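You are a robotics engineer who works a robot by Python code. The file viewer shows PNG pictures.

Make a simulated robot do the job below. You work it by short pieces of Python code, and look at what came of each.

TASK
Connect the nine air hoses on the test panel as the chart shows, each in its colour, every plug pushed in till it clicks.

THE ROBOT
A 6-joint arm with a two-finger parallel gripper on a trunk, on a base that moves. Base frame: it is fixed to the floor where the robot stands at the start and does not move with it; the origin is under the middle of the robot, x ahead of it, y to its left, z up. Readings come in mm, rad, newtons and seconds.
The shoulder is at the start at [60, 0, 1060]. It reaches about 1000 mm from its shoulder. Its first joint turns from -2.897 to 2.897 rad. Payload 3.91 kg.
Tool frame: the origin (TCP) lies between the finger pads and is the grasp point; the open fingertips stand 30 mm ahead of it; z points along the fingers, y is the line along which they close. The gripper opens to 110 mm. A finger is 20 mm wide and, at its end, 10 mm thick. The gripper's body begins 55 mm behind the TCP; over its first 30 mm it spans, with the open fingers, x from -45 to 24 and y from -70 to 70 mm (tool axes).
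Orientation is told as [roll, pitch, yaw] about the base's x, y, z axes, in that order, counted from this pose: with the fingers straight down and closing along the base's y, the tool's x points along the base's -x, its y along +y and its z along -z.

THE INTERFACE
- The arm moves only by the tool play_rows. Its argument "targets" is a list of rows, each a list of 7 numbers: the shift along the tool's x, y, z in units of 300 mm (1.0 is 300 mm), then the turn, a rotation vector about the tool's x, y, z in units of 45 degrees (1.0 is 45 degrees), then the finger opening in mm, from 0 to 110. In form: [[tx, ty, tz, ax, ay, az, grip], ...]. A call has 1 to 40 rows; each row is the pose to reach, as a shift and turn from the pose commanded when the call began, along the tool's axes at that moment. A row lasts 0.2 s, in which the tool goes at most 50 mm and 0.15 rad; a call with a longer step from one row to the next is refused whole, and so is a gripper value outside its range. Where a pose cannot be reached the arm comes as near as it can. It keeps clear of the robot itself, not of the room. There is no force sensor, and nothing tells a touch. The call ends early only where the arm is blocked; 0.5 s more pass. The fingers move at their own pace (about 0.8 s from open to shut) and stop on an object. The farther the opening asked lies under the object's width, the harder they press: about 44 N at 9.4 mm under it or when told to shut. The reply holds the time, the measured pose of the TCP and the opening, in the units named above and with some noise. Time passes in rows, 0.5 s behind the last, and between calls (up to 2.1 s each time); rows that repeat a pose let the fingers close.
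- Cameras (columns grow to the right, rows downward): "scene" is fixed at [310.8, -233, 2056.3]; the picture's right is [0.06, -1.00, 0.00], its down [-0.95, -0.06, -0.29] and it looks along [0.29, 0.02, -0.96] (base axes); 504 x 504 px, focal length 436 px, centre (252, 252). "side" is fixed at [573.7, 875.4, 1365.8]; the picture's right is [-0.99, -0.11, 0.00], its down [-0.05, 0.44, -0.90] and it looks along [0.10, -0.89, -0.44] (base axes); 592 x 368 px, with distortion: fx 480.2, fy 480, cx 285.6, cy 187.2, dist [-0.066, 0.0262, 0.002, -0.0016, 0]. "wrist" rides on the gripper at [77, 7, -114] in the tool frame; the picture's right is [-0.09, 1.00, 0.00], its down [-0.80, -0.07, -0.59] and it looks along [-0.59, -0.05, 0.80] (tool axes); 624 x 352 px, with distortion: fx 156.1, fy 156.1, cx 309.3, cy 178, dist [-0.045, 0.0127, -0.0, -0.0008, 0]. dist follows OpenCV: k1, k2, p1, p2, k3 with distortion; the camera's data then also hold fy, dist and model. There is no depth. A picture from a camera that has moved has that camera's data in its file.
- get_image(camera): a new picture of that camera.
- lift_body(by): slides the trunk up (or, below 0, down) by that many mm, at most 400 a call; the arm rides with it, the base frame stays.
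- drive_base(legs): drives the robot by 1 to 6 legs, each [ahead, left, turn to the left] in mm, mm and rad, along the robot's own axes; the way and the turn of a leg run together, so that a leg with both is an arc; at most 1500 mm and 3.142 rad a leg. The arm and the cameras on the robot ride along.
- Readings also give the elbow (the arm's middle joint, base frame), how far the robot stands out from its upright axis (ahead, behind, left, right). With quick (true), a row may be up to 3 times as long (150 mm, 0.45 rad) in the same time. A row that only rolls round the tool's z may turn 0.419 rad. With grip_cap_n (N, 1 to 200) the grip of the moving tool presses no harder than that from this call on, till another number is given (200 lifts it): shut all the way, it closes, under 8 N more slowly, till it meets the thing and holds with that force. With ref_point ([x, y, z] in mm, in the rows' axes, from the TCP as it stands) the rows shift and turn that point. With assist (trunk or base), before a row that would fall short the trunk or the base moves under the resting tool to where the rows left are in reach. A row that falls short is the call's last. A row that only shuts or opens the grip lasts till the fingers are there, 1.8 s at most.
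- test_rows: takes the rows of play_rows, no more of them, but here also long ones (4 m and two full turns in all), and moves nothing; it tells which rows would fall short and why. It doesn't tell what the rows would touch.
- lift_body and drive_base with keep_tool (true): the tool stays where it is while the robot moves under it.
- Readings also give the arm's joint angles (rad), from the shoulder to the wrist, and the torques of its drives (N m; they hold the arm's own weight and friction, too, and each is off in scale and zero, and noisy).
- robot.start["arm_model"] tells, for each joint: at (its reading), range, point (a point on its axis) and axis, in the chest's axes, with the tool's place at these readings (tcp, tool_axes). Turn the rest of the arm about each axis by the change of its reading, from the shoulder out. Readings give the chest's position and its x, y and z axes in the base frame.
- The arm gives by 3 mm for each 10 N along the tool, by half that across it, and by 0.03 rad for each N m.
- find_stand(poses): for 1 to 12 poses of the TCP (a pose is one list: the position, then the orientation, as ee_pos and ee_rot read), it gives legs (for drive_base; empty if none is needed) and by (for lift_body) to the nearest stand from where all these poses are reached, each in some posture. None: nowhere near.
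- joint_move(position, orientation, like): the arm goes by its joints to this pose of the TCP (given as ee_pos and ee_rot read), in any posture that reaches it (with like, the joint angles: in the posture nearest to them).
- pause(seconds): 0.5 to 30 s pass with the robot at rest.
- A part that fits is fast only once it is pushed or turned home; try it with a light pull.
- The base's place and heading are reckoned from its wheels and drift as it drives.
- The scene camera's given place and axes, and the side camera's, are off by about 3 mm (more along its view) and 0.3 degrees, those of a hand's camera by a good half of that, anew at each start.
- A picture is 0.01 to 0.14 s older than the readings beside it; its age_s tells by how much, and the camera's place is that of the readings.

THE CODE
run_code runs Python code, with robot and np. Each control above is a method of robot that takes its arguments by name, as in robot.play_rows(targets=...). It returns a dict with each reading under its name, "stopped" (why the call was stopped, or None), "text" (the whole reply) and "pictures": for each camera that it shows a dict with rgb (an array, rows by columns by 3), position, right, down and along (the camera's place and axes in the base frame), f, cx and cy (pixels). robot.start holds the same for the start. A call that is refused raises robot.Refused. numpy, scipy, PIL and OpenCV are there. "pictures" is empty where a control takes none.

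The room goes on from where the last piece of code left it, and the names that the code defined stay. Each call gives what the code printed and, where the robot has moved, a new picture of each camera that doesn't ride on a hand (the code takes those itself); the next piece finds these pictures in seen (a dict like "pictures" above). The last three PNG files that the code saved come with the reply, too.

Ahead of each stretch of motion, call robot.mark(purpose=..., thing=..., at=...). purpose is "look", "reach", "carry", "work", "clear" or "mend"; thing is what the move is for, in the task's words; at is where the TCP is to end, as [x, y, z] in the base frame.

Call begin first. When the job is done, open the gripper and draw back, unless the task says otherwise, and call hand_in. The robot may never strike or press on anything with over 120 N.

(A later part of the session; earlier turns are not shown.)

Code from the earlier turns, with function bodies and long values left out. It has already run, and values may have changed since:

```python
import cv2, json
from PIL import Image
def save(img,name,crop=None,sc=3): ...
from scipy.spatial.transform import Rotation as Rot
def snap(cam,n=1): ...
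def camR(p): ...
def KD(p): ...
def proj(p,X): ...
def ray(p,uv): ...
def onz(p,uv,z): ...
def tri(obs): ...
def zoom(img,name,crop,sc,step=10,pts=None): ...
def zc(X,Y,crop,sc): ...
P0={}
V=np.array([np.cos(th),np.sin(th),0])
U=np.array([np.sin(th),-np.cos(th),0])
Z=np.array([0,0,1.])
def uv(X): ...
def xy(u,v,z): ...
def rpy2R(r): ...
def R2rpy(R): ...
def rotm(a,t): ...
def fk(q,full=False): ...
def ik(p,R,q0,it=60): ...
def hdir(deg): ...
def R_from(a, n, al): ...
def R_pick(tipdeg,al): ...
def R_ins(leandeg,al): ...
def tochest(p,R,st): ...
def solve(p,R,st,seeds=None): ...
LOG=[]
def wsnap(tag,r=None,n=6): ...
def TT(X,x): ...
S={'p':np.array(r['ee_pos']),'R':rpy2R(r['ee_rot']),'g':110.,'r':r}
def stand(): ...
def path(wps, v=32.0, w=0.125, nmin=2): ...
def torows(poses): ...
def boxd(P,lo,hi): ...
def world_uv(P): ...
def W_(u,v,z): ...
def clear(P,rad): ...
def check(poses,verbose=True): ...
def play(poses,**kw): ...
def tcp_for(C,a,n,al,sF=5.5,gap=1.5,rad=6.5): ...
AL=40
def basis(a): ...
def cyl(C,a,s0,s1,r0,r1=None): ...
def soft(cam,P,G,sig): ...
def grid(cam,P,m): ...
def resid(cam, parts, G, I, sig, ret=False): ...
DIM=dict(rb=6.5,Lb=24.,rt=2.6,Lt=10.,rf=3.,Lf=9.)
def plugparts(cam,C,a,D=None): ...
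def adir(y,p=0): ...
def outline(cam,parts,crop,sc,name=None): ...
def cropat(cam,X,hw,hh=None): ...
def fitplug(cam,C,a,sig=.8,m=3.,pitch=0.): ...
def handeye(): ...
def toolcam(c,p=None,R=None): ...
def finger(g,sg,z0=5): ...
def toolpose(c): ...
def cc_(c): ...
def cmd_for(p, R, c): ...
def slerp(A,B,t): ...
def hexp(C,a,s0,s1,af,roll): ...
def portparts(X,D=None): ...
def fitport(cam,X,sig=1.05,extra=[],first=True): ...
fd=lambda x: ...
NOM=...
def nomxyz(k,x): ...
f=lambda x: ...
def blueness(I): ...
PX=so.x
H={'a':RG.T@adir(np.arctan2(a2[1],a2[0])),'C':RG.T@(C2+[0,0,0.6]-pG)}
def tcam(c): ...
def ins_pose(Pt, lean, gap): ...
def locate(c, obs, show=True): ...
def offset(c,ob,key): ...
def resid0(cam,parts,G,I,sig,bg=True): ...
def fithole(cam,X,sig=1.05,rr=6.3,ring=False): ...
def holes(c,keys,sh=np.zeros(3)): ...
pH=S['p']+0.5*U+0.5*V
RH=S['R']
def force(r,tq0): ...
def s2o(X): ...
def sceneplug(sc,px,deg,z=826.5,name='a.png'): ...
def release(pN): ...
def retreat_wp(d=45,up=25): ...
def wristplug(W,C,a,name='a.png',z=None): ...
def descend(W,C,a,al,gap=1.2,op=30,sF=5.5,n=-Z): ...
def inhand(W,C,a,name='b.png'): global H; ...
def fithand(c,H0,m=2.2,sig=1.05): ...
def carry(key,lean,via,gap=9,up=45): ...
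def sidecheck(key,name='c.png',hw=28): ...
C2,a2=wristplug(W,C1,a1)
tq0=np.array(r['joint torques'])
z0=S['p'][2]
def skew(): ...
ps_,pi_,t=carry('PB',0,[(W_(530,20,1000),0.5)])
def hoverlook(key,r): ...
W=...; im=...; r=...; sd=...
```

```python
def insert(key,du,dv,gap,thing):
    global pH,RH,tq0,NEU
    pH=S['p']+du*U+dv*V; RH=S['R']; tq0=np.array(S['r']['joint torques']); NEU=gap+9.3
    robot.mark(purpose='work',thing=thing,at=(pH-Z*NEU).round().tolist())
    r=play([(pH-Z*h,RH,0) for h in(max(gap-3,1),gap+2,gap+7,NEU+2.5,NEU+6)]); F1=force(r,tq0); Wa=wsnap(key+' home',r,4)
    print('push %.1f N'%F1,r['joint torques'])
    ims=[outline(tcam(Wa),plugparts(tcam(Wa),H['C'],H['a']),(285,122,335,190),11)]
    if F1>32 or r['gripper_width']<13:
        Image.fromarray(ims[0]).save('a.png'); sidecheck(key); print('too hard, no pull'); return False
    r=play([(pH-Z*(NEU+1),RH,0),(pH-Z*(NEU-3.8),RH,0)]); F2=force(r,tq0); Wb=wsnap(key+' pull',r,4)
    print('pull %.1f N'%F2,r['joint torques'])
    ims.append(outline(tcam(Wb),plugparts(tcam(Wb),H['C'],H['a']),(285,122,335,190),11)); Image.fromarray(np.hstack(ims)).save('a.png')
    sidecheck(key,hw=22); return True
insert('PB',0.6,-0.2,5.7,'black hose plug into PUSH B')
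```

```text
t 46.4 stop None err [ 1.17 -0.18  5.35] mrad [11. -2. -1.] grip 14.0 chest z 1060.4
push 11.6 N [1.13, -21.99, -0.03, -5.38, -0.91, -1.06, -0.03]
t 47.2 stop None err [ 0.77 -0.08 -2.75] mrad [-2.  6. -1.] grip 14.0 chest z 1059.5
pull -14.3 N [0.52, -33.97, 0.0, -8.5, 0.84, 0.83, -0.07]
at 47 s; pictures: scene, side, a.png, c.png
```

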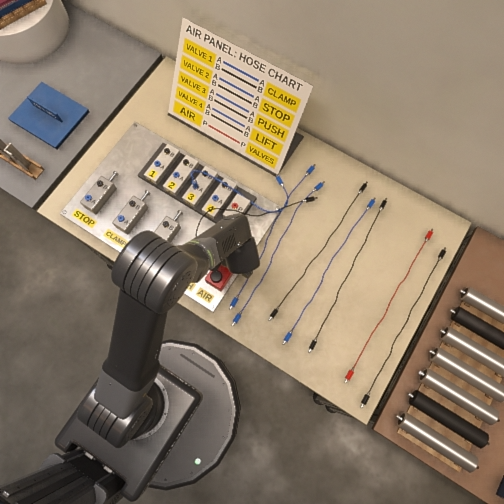

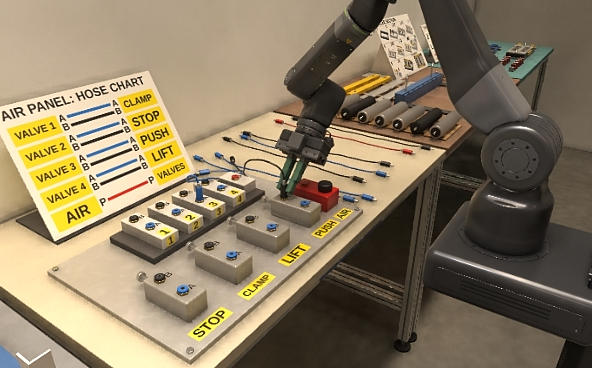

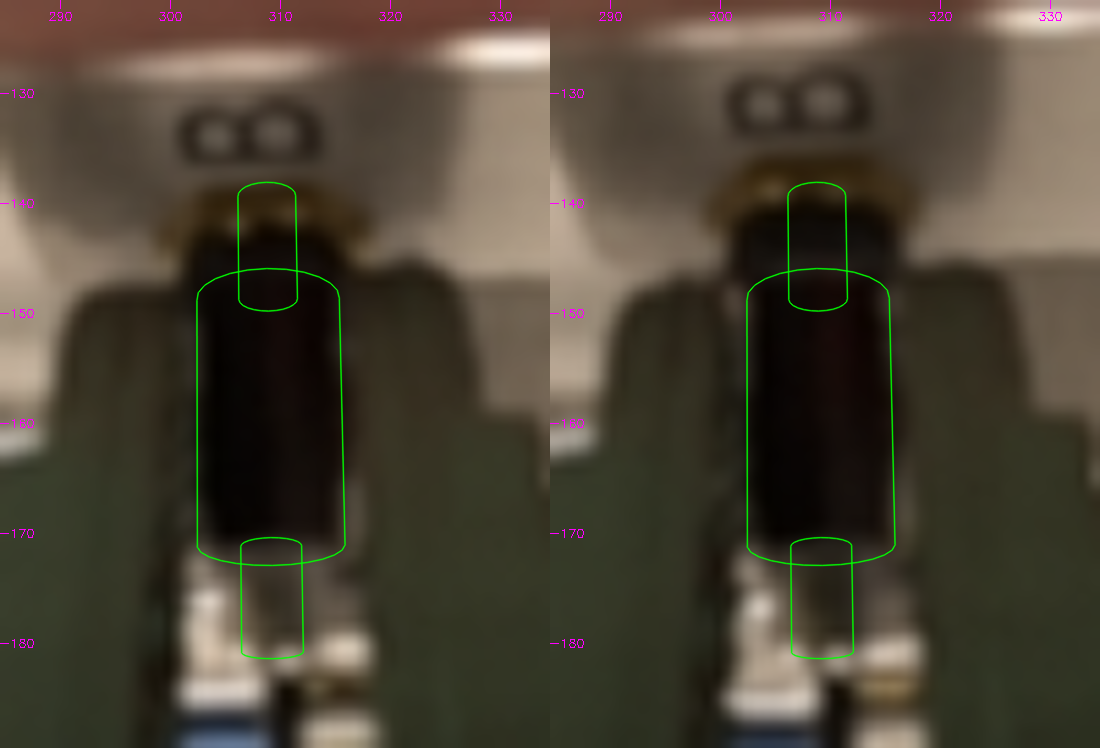

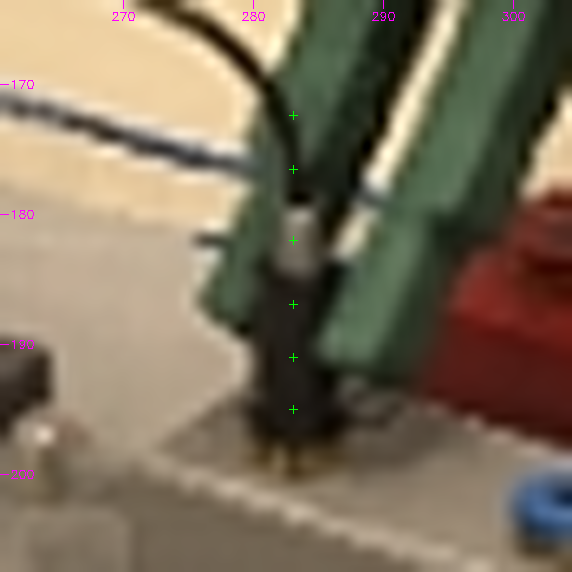

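```python
print(tq0)
r=play([(pH-Z*(NEU-6.3),RH,0)]); print(force(r,tq0),r['joint torques']); Wb=wsnap('PB pull2',r,4)
outline(tcam(Wb),plugparts(tcam(Wb),H['C'],H['a']),(285,122,335,190),11,'a.png'); sd=sidecheck('PB',hw=22)
```

```text
[ -0.23 -27.37  -0.02  -6.68  -0.03   0.29   0.03]
t 47.7 stop None err [ 0.07 -0.58  0.65] mrad [ 0.  6. -1.] grip 14.0 chest z 1059.1
-4.132723344883548 [0.46, -28.62, -0.03, -8.82, 0.55, 0.01, -0.08]
at 48 s; pictures: scene, side, a.png, c.png
```

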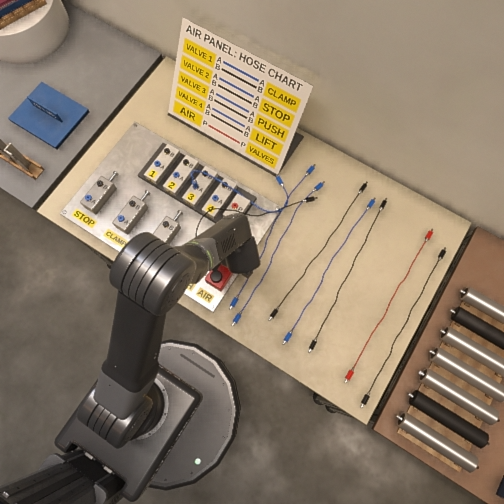

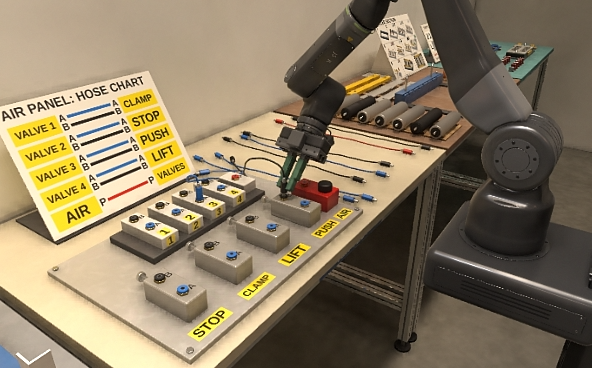

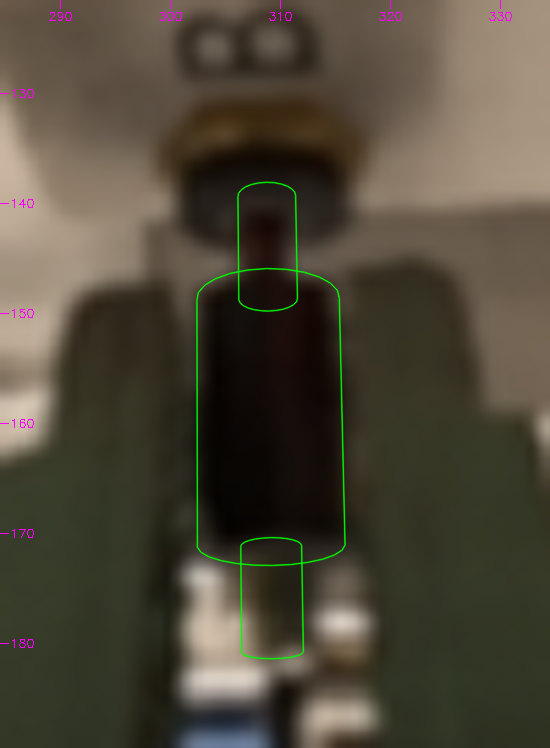

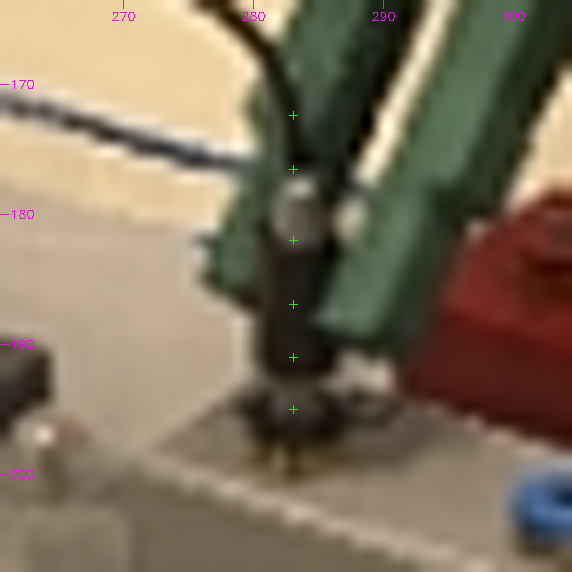

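```python
robot.mark(purpose='mend',thing='black hose plug that the pull freed from PUSH B',at=(pH+Z*4).round().tolist())
r=play([(pH-Z*2,RH,0),(pH+Z*4,RH,0)]); W,sd=hoverlook('PB',r)
ob,im=holes(W,['AP','PB','PA'],np.array([-.6,-1.2,1.8])); d=offset(W,ob,'PB')
```

```text
t 48.6 stop None err [ 0.37 -0.18  0.25] mrad [ 2.  2. -2.] grip 14.0 chest z 1059.0
shift [-0.56 -1.39  1.43 -1.64  1.06  2.65] res [-0.4  0.5 -0.1 -0.9  0.5 -0. ]
port - tip: u 0.56 v -0.32 z -10.14 tilt [ 0.01 -0.17]
at 49 s; pictures: scene, side, b.png, c.png
```

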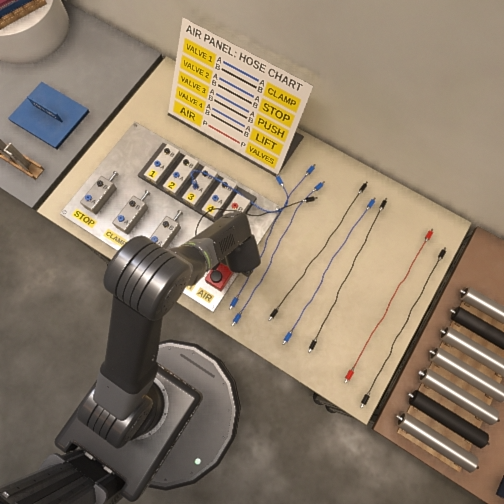

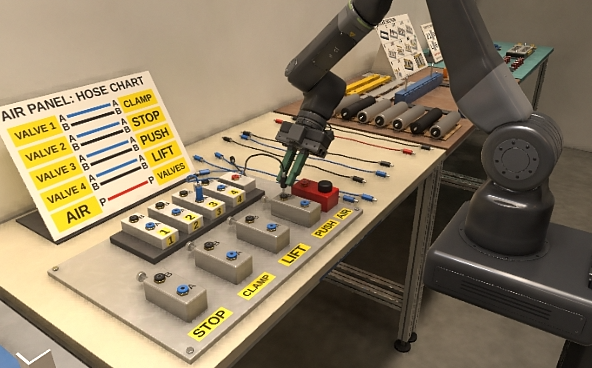

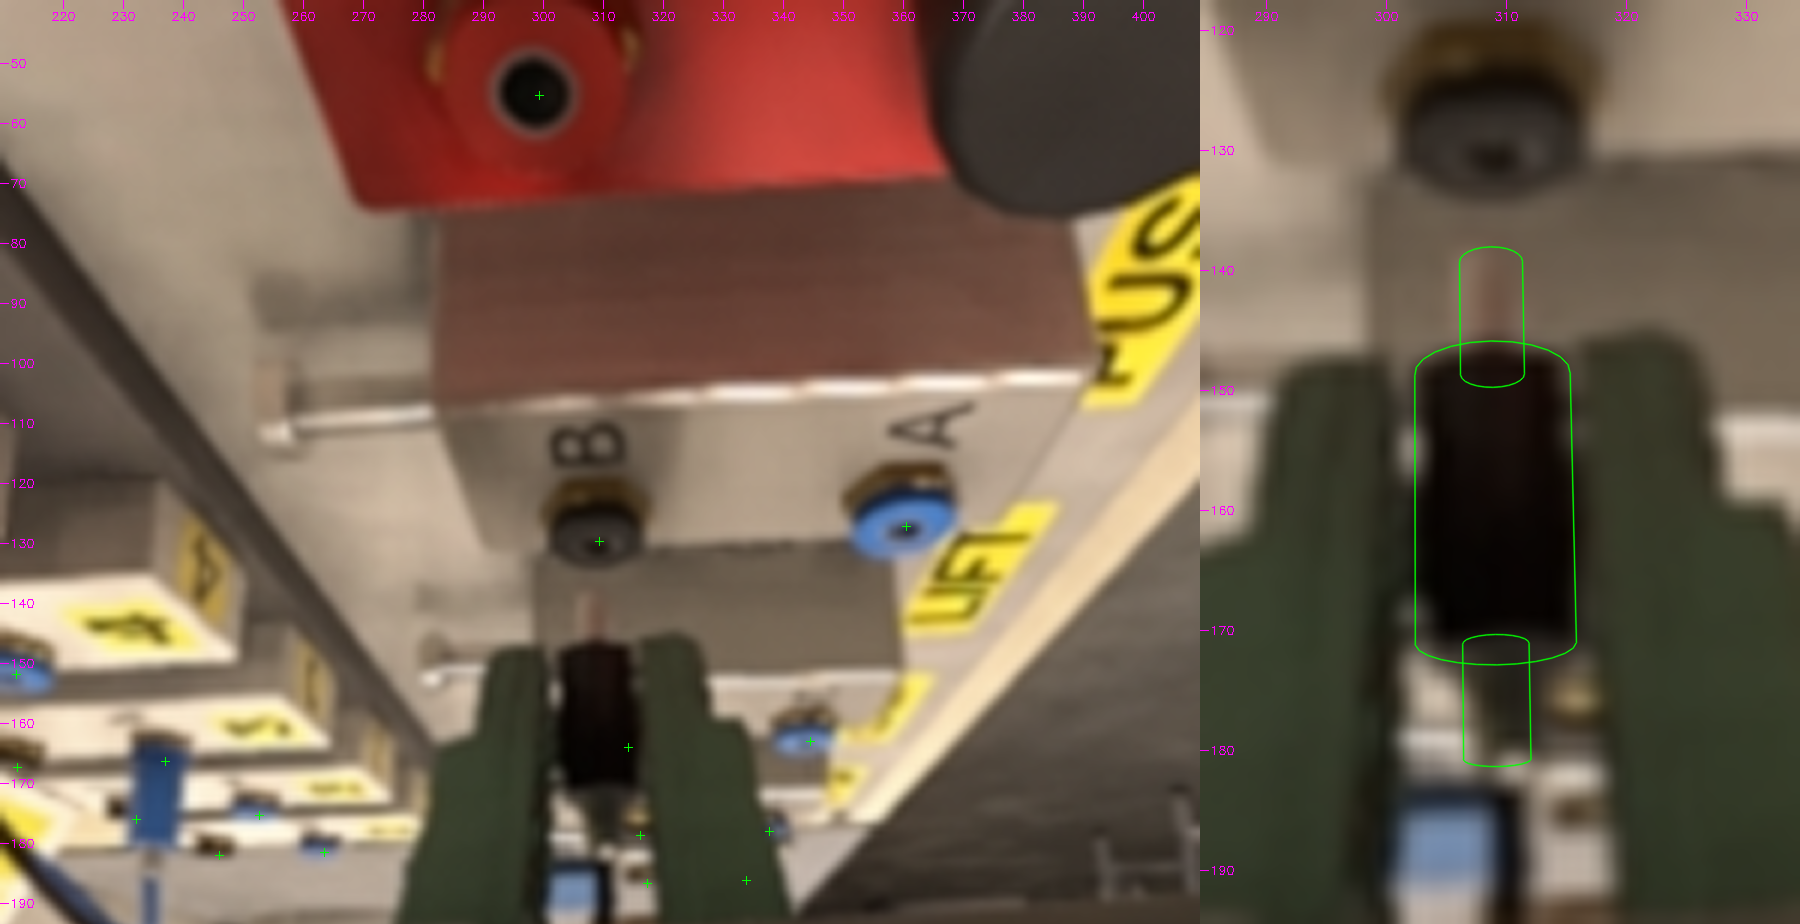

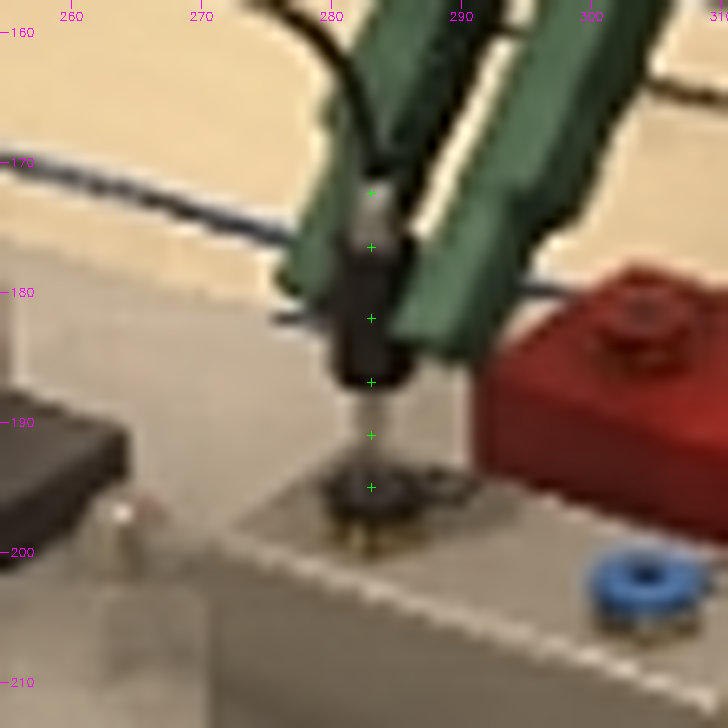

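```python
def imshift(A,B,box):
    x0,y0,x1,y1=box; a=cv2.cvtColor(A['rgb'],cv2.COLOR_RGB2GRAY).astype(np.float32); b=cv2.cvtColor(B['rgb'],cv2.COLOR_RGB2GRAY).astype(np.float32)
    k=8; t=cv2.resize(a[y0:y1,x0:x1],None,fx=k,fy=k,interpolation=cv2.INTER_CUBIC); m=9
    s_=cv2.resize(b[y0-m:y1+m,x0-4:x1+4],None,fx=k,fy=k,interpolation=cv2.INTER_CUBIC)
    res=cv2.matchTemplate(s_,t,cv2.TM_CCOEFF_NORMED); _,mx,_,loc=cv2.minMaxLoc(res); return round(loc[0]/k-4,2),round(loc[1]/k-m,2),round(mx,2)
def insert(key,du,dv,gap,thing,push=7.5,pull=3.3,purpose='work',du_dir=None):
    global pH,RH,tq0,NEU,Wa,Wb
    pH=S['p']+du*U+dv*V; RH=S['R']; tq0=np.array(S['r']['joint torques']); NEU=gap+9.5; e0=S['r']['ee_pos'][2]-S['p'][2]
    robot.mark(purpose=purpose,thing=thing,at=(pH-Z*NEU).round().tolist())
    r=play([(pH-Z*h,RH,0) for h in(max(gap-3,1),gap+2,gap+7,NEU+push*.45,NEU+push)]); F1=force(r,tq0); Wa=wsnap(key+' home',r,4)
    print('push %.1f N'%F1,'give %.1f'%(r['ee_pos'][2]-S['p'][2]-e0),r['joint torques'])
    ims=[outline(tcam(Wa),plugparts(tcam(Wa),H['C'],H['a']),(285,122,335,190),11)]; sa=snap('side',6)
    if F1>36 or r['gripper_width']<13:
        Image.fromarray(ims[0]).save('a.png'); sidecheck(key); print('too hard, no pull'); return False
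    r=play([(pH-Z*(NEU+1.5),RH,0),(pH-Z*(NEU-pull),RH,0)]); F2=force(r,tq0); Wb=wsnap(key+' pull',r,4); sb=snap('side',6)
    print('pull %.1f N'%F2,'give %.1f'%(r['ee_pos'][2]-S['p'][2]-e0),r['joint torques'],'port shift px',imshift(Wa,Wb,(298,128,320,143)))
    ims.append(outline(tcam(Wb),plugparts(tcam(Wb),H['C'],H['a']),(285,122,335,190),11)); Image.fromarray(np.hstack(ims)).save('a.png')
    X=P0[key]; Image.fromarray(np.hstack([zoom(q['rgb'],None,cropat(q,X+Z*20,18),16,pts=proj(q,[X+Z*h for h in(0,25,37)])) for q in(sa,sb)])).save('c.png'); return True
insert('PB',0.3,-0.5,10.1,'black hose plug into PUSH B',purpose='mend')
```

```text
t 49.7 stop None err [-0.14 -1.26  6.75] mrad [13. -4.  1.] grip 14.0 chest z 1060.4
push 21.1 N give 6.5 [1.09, -17.8, -0.03, -4.12, -1.23, -1.5, -0.15]
t 50.6 stop None err [ 0.66  0.34 -2.95] mrad [-3.  6. -2.] grip 14.0 chest z 1060.2
pull -13.3 N give -3.2 [0.07, -33.72, -0.01, -8.3, 0.64, 1.02, -0.03] port shift px (-0.12, -2.12, 0.98)
at 51 s; pictures: scene, side, a.png, c.png
```

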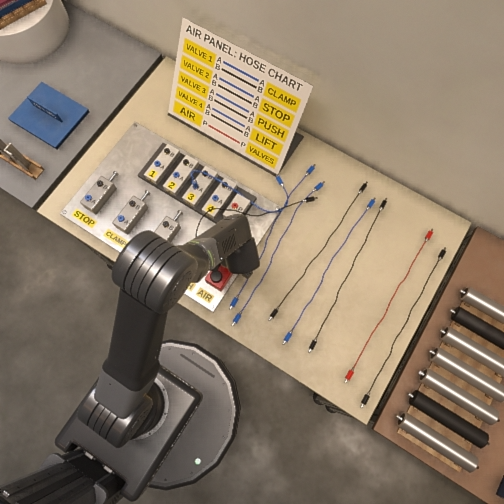

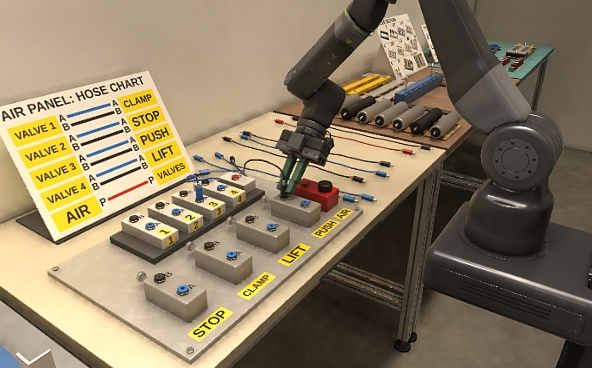

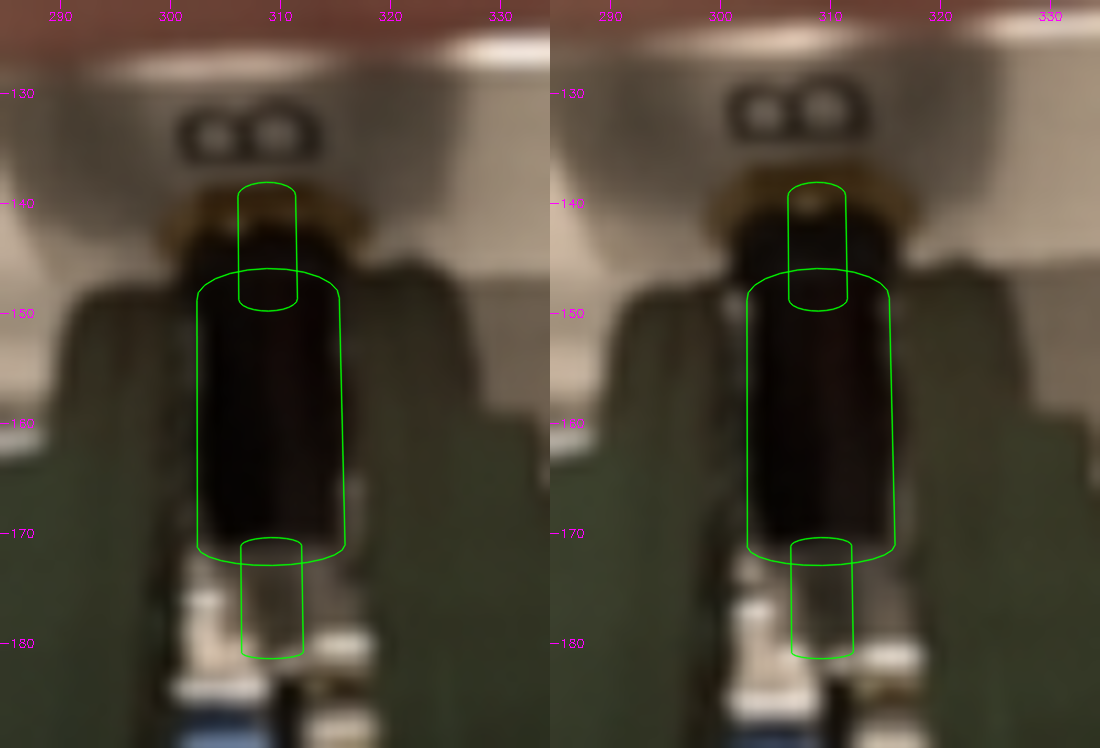

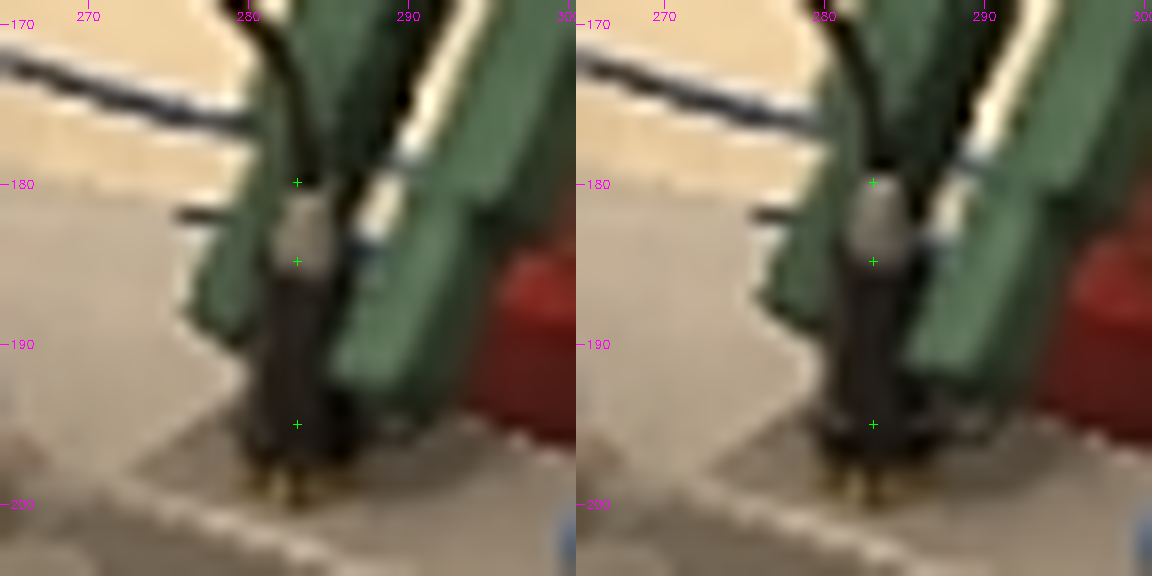

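```python
r=play([(pH-Z*(NEU-0.5),RH,0)]); print(force(r,tq0),r['joint torques']); Wc_=wsnap('PB relax',r,4); print(imshift(Wa,Wc_,(298,128,320,143)))
L={c['tag']:c for c in LOG}
print(imshift(L['3A home'],L['3A pull'],(298,128,320,143)),imshift(L['3A home'],L['3A pull2'],(298,128,320,143)))
for c in LOG:
    if c['tag'][:2] in('3A','PB'): print(c['tag'],c['r']['clock'],c['r']['ee_pos'],c['r']['joint torques'],c['age_s'])
```

```text
t 50.9 stop None err [0.56 0.24 0.05] mrad [-1.  4.  0.] grip 14.0 chest z 1060.6
-3.4559257747394394 [0.56, -29.09, -0.04, -7.29, 0.29, 0.55, -0.05]
(-0.12, -2.5, 0.96)
(-0.12, -0.12, 0.99) (-0.12, -0.25, 0.98)
3A hi 16.8 [835.6, -78.5, 989.4] [0.26, -34.2, -0.05, -10.26, 0.09, 0.19, -0.09] 0.044
3A hover 18.3 [850.2, -52.1, 929.6] [0.16, -35.29, -0.04, -9.52, -0.06, 0.22, 0.01] 0.024
3A in5 19.2 [849.6, -51.8, 917.6] [0.12, -32.79, -0.07, -8.83, -0.17, -0.11, 0.0] 0.038
3A home 20.0 [849.7, -52.7, 911.8] [0.1, -23.67, -0.05, -5.34, -0.82, -0.85, -0.14] 0.036
3A pull 20.6 [850.0, -52.5, 912.0] [-0.74, -38.62, -0.03, -10.43, 0.53, -0.05, -0.02] 0.034
3A pull2 21.0 [850.1, -52.3, 912.1] [-1.33, -43.05, -0.03, -12.0, 1.19, 0.26, -0.02] 0.033
PB hover 33.3 [666.8, -83.7, 928.1] [-0.18, -27.33, -0.02, -6.86, -0.08, 0.3, 0.02] 0.05
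PB hover 45.2 [666.1, -82.0, 928.5] [-0.23, -27.37, -0.02, -6.68, -0.03, 0.29, 0.03] 0.019
PB home 46.4 [667.9, -82.8, 913.6] [1.13, -21.99, -0.03, -5.38, -0.91, -1.06, -0.03] 0.049
PB pull 47.2 [667.5, -82.7, 915.3] [0.52, -33.97, 0.0, -8.5, 0.84, 0.83, -0.07] 0.047
PB pull2 47.7 [666.8, -83.2, 921.2] [0.46, -28.62, -0.03, -8.82, 0.55, 0.01, -0.08] 0.028
PB hover 48.6 [667.1, -82.8, 933.5] [-0.18, -27.54, -0.02, -6.74, -0.03, 0.45, 0.01] 0.043
PB home 49.7 [666.0, -83.9, 912.9] [1.09, -17.8, -0.03, -4.12, -1.23, -1.5, -0.15] 0.023
PB pull 50.6 [666.8, -82.3, 914.0] [0.07, -33.72, -0.01, -8.3, 0.64, 1.02, -0.03] 0.038
PB relax 50.9 [666.7, -82.4, 914.2] [0.56, -29.09, -0.04, -7.29, 0.29, 0.55, -0.05] 0.02
at 51 s; pictures: scene, side
```

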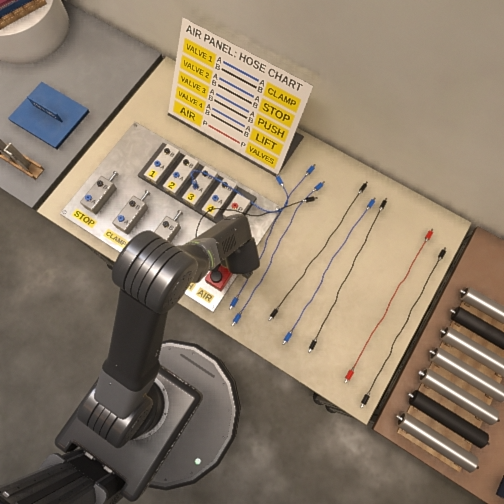

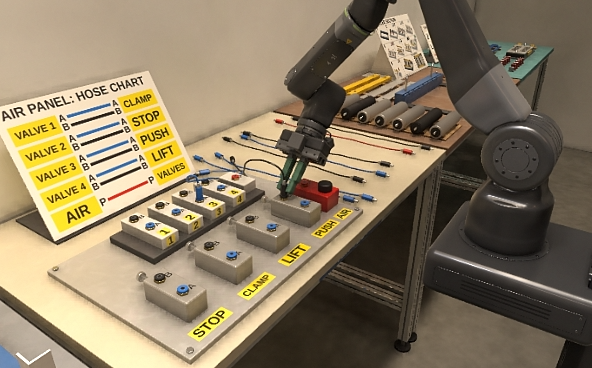

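```python
robot.mark(purpose='work',thing='black hose plug into PUSH B',at=(pH-Z*(NEU+1)).round().tolist())
for h in (1.0,2.5,4.5,7.0,9.5,12.0):
    r=play([(pH-Z*(NEU+h),RH,0)]); Wc_=wsnap('PB step',r,4)
    print('   h',h,'F %.1f'%force(r,tq0),'z',r['ee_pos'][2],'port',imshift(Wa,Wc_,(298,128,320,143)),'plug',imshift(Wa,Wc_,(304,166,314,176)),r['joint torques'])
outline(tcam(Wc_),plugparts(tcam(Wc_),H['C'],H['a']),(285,122,335,190),11,'a.png')
sd=snap('side',8)
Image.fromarray(np.hstack([zoom(sd['rgb'],None,cropat(sd,P0[k]+Z*20,16),20,pts=proj(sd,[P0[k]+Z*h for h in(0,25,35)])) for k in('3A','PB')])).save('c.png')
```

```text
t 51.3 stop None err [0.36 0.04 1.45] mrad [ 4.  1. -2.] grip 14.0 chest z 1060.3
   h 1.0 F 5.8 z 914.1 port (-0.12, -2.38, 0.97) plug (0.5, -0.25, 0.98) [0.8, -24.95, -0.04, -5.84, -0.36, -0.11, -0.05]
t 51.6 stop None err [ 0.36 -0.06  2.85] mrad [ 7. -1. -0.] grip 14.0 chest z 1060.3
   h 2.5 F 10.0 z 914.0 port (-0.12, -2.38, 0.97) plug (0.62, -0.25, 0.98) [1.07, -22.93, 0.0, -5.46, -0.66, -0.54, -0.07]
t 52.0 stop None err [-0.74 -0.96  3.45] mrad [12. -5.  0.] grip 14.0 chest z 1060.2
   h 4.5 F 10.9 z 912.6 port (0.0, -1.12, 0.99) plug (0.12, 0.12, 1.0) [1.15, -22.58, -0.06, -5.23, -0.89, -0.73, -0.03]
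t 52.4 stop None err [-0.94 -0.76  5.45] mrad [14. -5.  0.] grip 14.0 chest z 1060.2
   h 7.0 F 18.1 z 912.1 port (0.0, 0.0, 1.0) plug (0.0, 0.0, 1.0) [1.34, -19.33, -0.03, -4.13, -1.25, -1.15, -0.13]
t 52.8 stop None err [-0.94 -0.96  7.85] mrad [19. -9. -0.] grip 14.0 chest z 1059.9
   h 9.5 F 26.0 z 912.0 port (-0.12, 0.12, 0.99) plug (0.38, 0.0, 0.99) [1.15, -15.37, -0.03, -3.94, -1.67, -2.16, -0.09]
t 53.3 stop None err [-1.04 -1.06 10.25] mrad [22. -8.  1.] grip 14.0 chest z 1059.9
   h 12.0 F 38.2 z 911.9 port (-0.12, 0.25, 0.98) plug (0.5, 0.12, 0.98) [1.72, -10.03, -0.02, -1.94, -2.45, -2.87, -0.21]
at 53 s; pictures: scene, side, a.png, c.png
```

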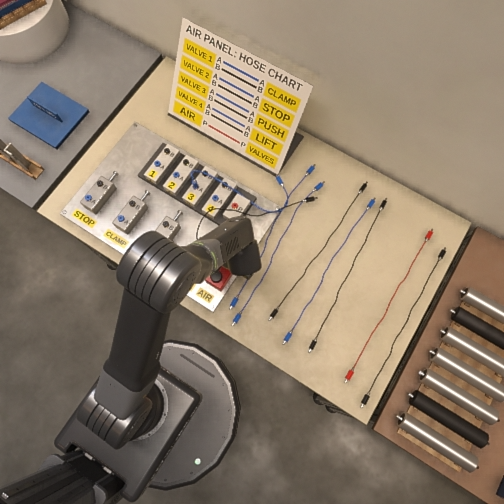

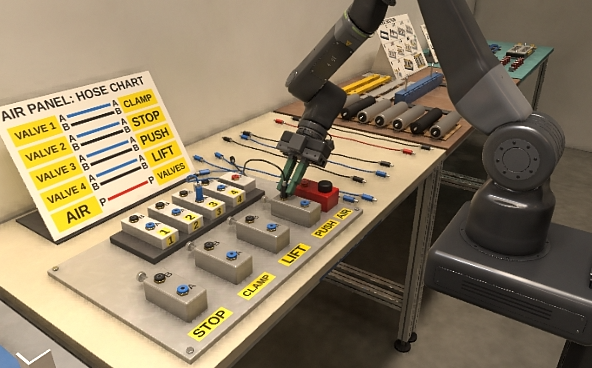

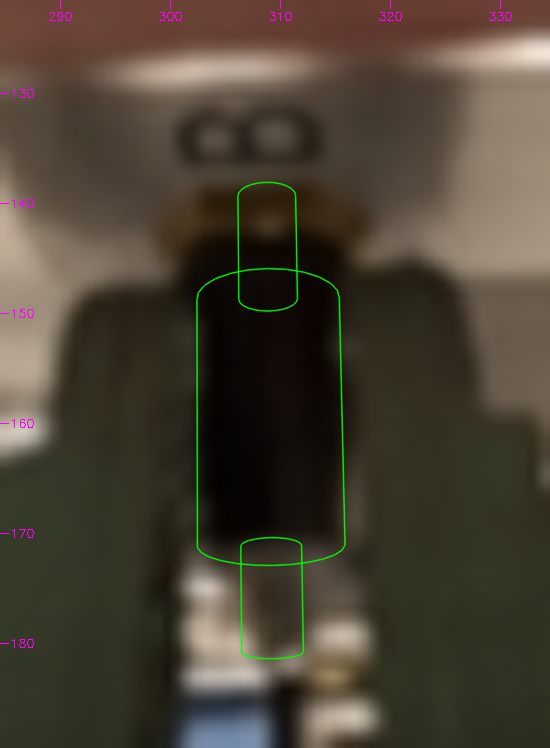

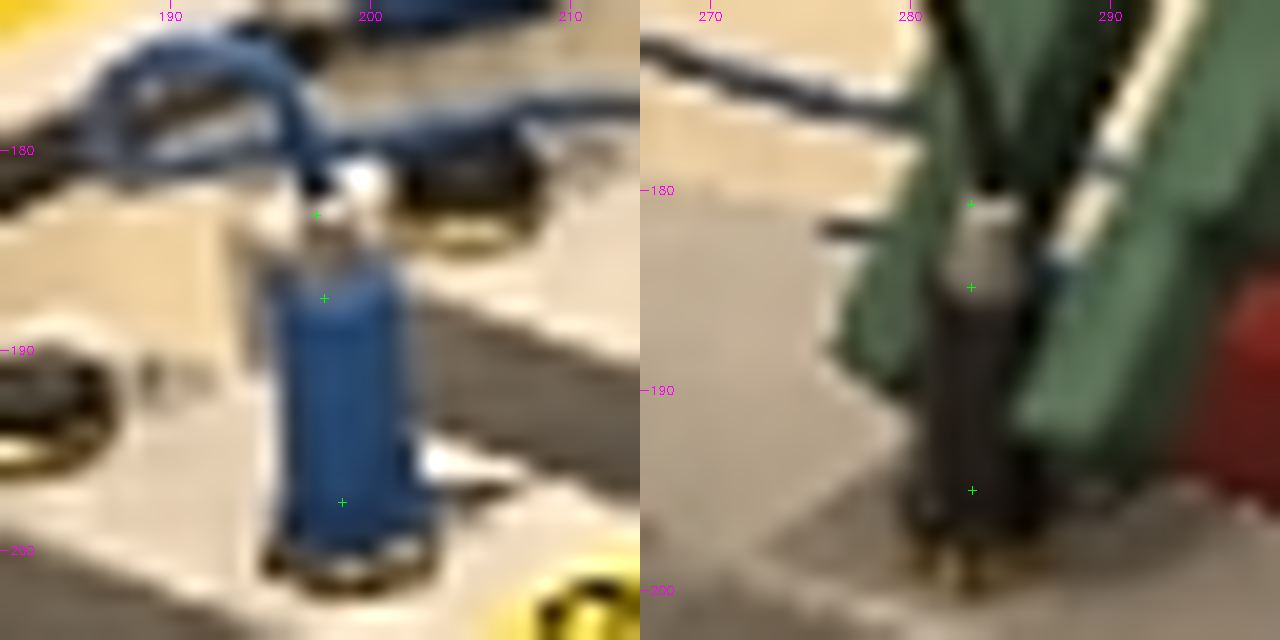

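```python
for h in (0.5,-1.2,-2.6):
    r=play([(pH-Z*(NEU+h),RH,0)]*(2 if h>0 else 1)); Wc_=wsnap('PB step',r,4); sh=imshift(Wa,Wc_,(298,128,320,143))
    print('   h',h,'F %.1f'%force(r,tq0),'z',r['ee_pos'][2],'port',sh,'plug',imshift(Wa,Wc_,(304,166,314,176)),r['joint torques'])
    if sh[1]<-0.8: break
```

```text
t 53.8 stop None err [-0.64 -0.46 -0.75] mrad [ 3.  3. -2.] grip 14.0 chest z 1059.6
   h 0.5 F -2.1 z 912.4 port (0.0, -0.12, 0.98) plug (0.0, 0.0, 0.99) [0.13, -28.91, -0.02, -5.97, 0.12, 0.45, -0.11]
t 54.2 stop None err [-0.44 -0.26 -2.35] mrad [ 2.  7. -1.] grip 14.0 chest z 1060.0
   h -1.2 F -14.8 z 912.5 port (-0.12, -0.25, 0.97) plug (0.0, 0.0, 1.0) [-0.1, -33.93, -0.01, -9.65, 1.04, 0.63, -0.1]
t 54.8 stop None err [ 0.66  0.74 -2.75] mrad [-3.  8.  2.] grip 14.0 chest z 1059.3
   h -2.6 F -13.6 z 913.5 port (-0.25, -1.88, 0.98) plug (0.25, 0.0, 1.0) [0.33, -33.85, -0.02, -8.38, 0.94, 0.89, -0.06]
at 55 s; pictures: scene, side
```

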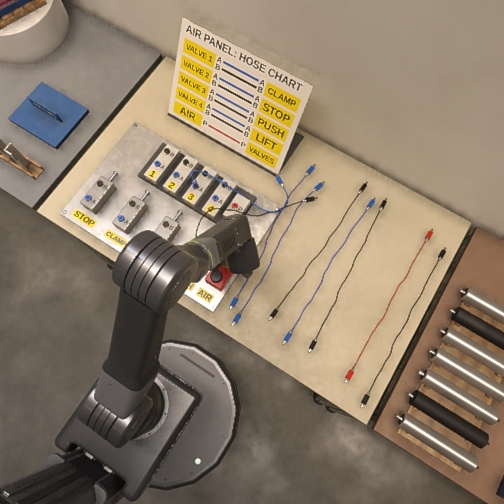

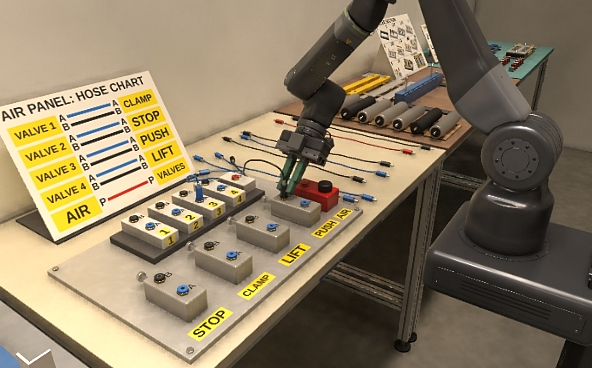

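```python
robot.mark(purpose='mend',thing='black hose plug that the pull freed from PUSH B',at=(pH-Z*NEU).round().tolist())
tipT=H['C']+H['a']*(DIM['Lb']/2+DIM['Lt'])
top=(-np.radians(1.2)*U+np.radians(0.9)*V); Rn=Rot.from_rotvec(np.cross(Z,top)).as_matrix()@RH
pn=pH+RH@tipT-Rn@tipT
r=play([(pH-Z*9,RH,0),(pH-Z*2,RH,0),(pn+Z*0,Rn,0)]); W,sd=hoverlook('PB',r)
ob,im=holes(W,['AP','PB','PA'],np.array([-.6,-1.2,1.8])); d=offset(W,ob,'PB')
```

```text
t 55.8 stop None err [1.48 0.2  0.24] mrad [ 0.  0. -4.] grip 14.0 chest z 1059.4
shift [-0.44 -2.34  0.93 -0.72  0.77  1.95] res [-0.3  0.3  0.2 -0.7  0.2  0.1]
port - tip: u 0.56 v 0.00 z -10.46 tilt [ 1.29 -0.89]
at 56 s; pictures: scene, side, b.png, c.png
```

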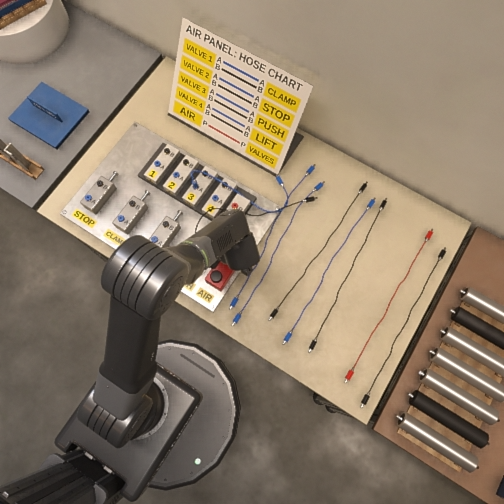

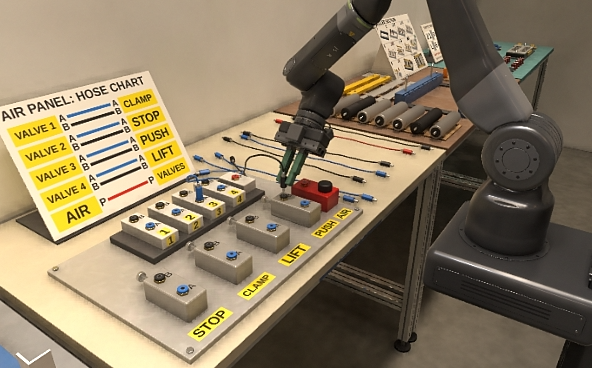

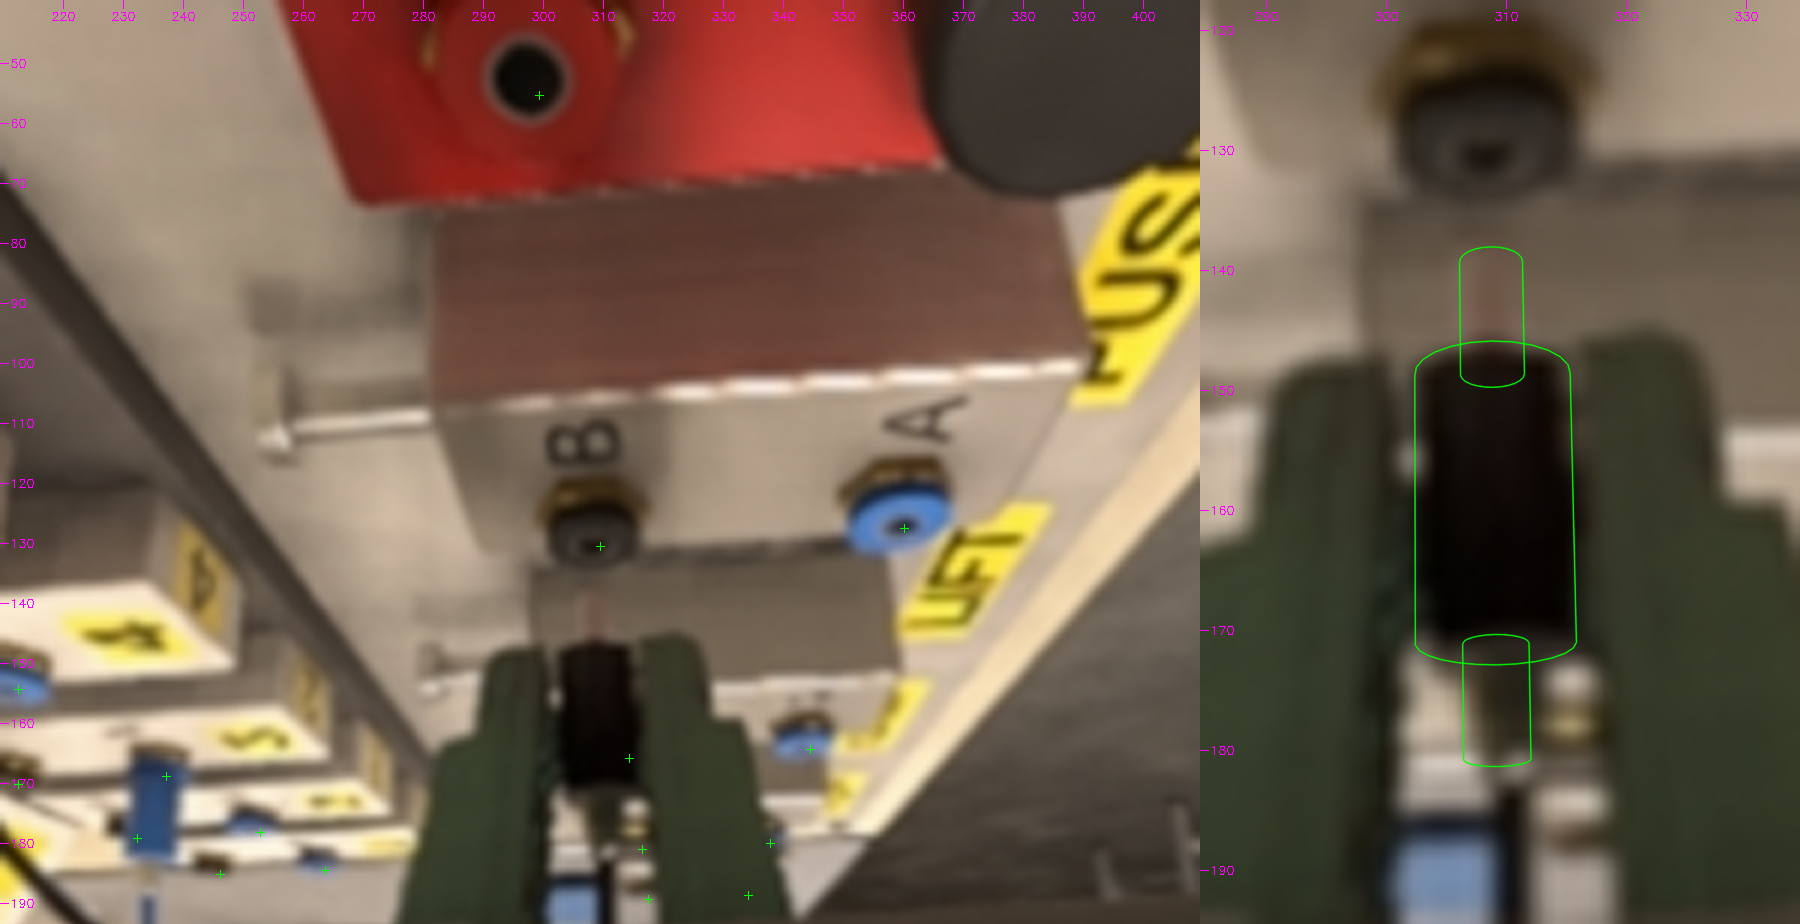

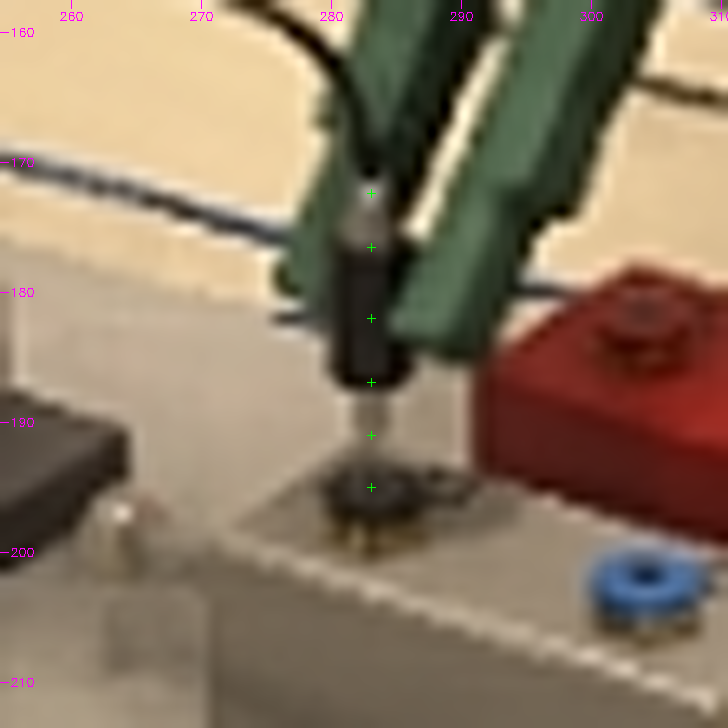

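```python
insert('PB',0.4,0.0,10.4+1.1,'black hose plug into PUSH B',push=7.5,pull=1.6,purpose='mend')
```

```text
t 57.0 stop None err [ 0.27 -0.65  8.04] mrad [18. -8. -0.] grip 14.0 chest z 1060.8
push 23.5 N give 7.8 [1.31, -16.49, -0.09, -2.02, -1.85, -1.46, -0.09]
t 57.7 stop None err [ 0.57 -0.15 -0.56] mrad [ 1.  5. -0.] grip 14.0 chest z 1060.2
pull -12.3 N give -0.8 [0.58, -32.58, -0.04, -7.76, 0.19, 0.47, -0.04] port shift px (-0.12, -0.38, 0.96)
at 58 s; pictures: scene, side, a.png, c.png
```

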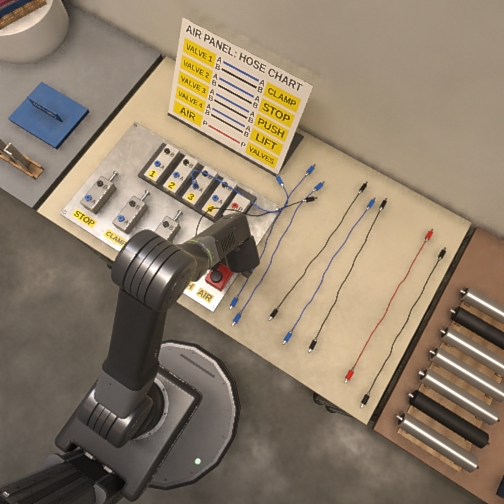

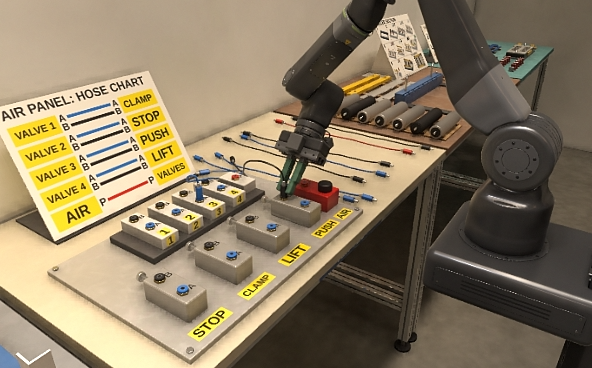

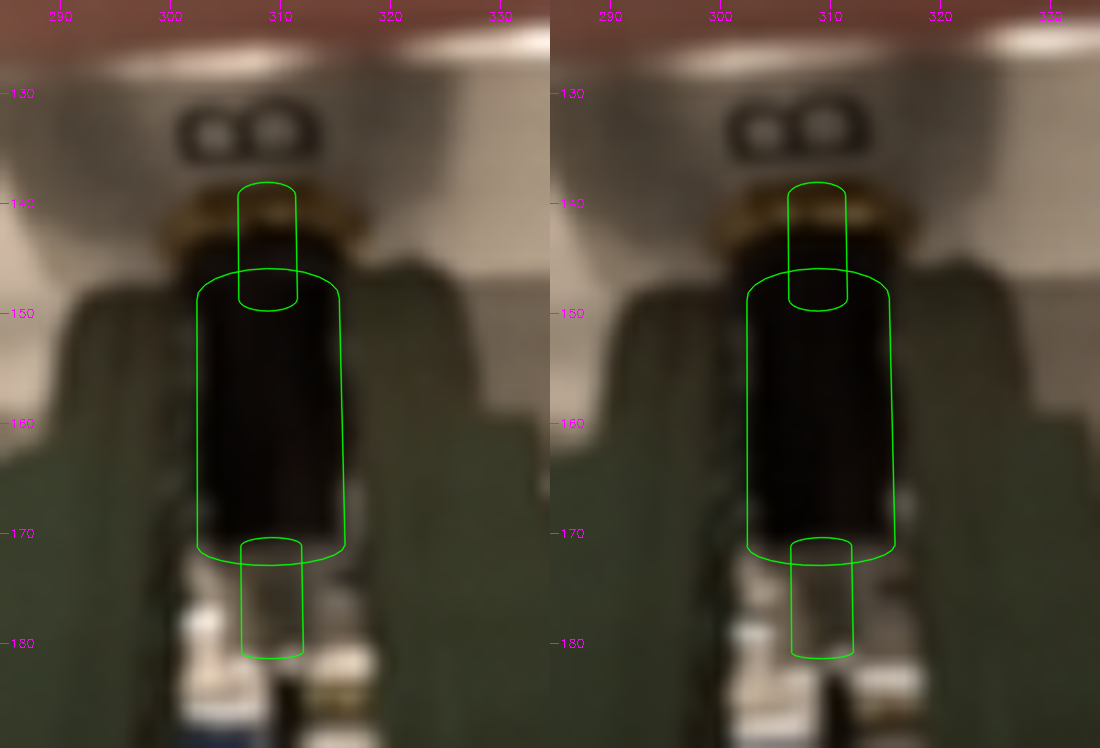

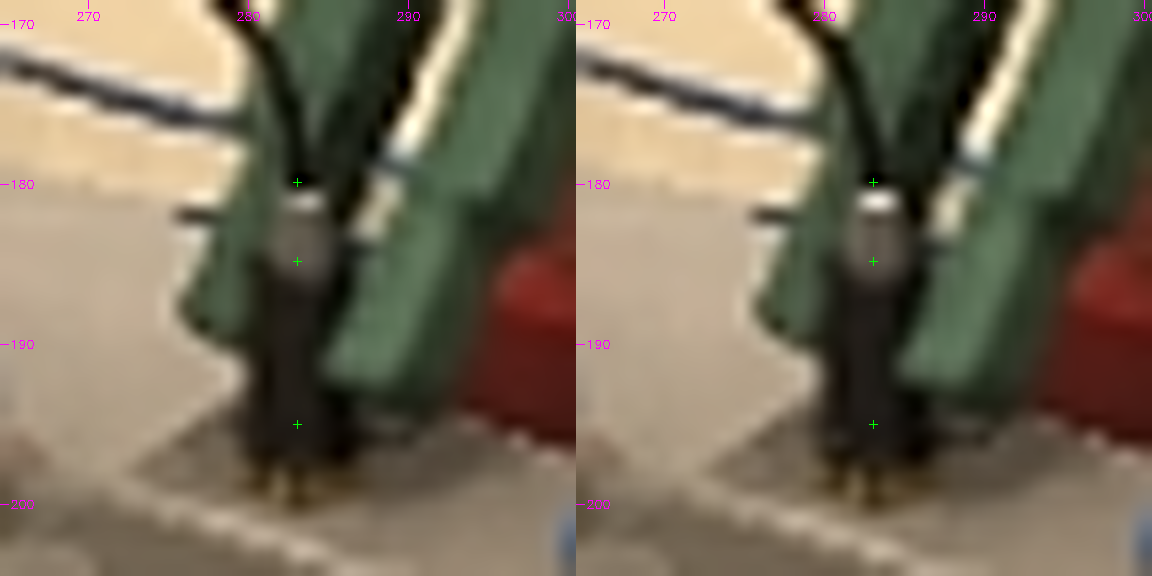

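```python
sc=snap('scene',8); sd=snap('side',8)
zoom(sc['rgb'],'b.png',(170,150,340,260),8); zoom(sd['rgb'],'c.png',(175,135,310,205),10)
C1,a1=sceneplug(sc,(309.5,199.3),35)
C9,a9=sceneplug(sc,(279.3,180),150,name=None)
```

```text
scene plug uv [544.81 367.49 826.5 ] dir 45.2 e 11.7
scene plug uv [428.57 372.04 826.5 ] dir 153.5 e 14.2
at 58 s; pictures: b.png, c.png, a.png
```

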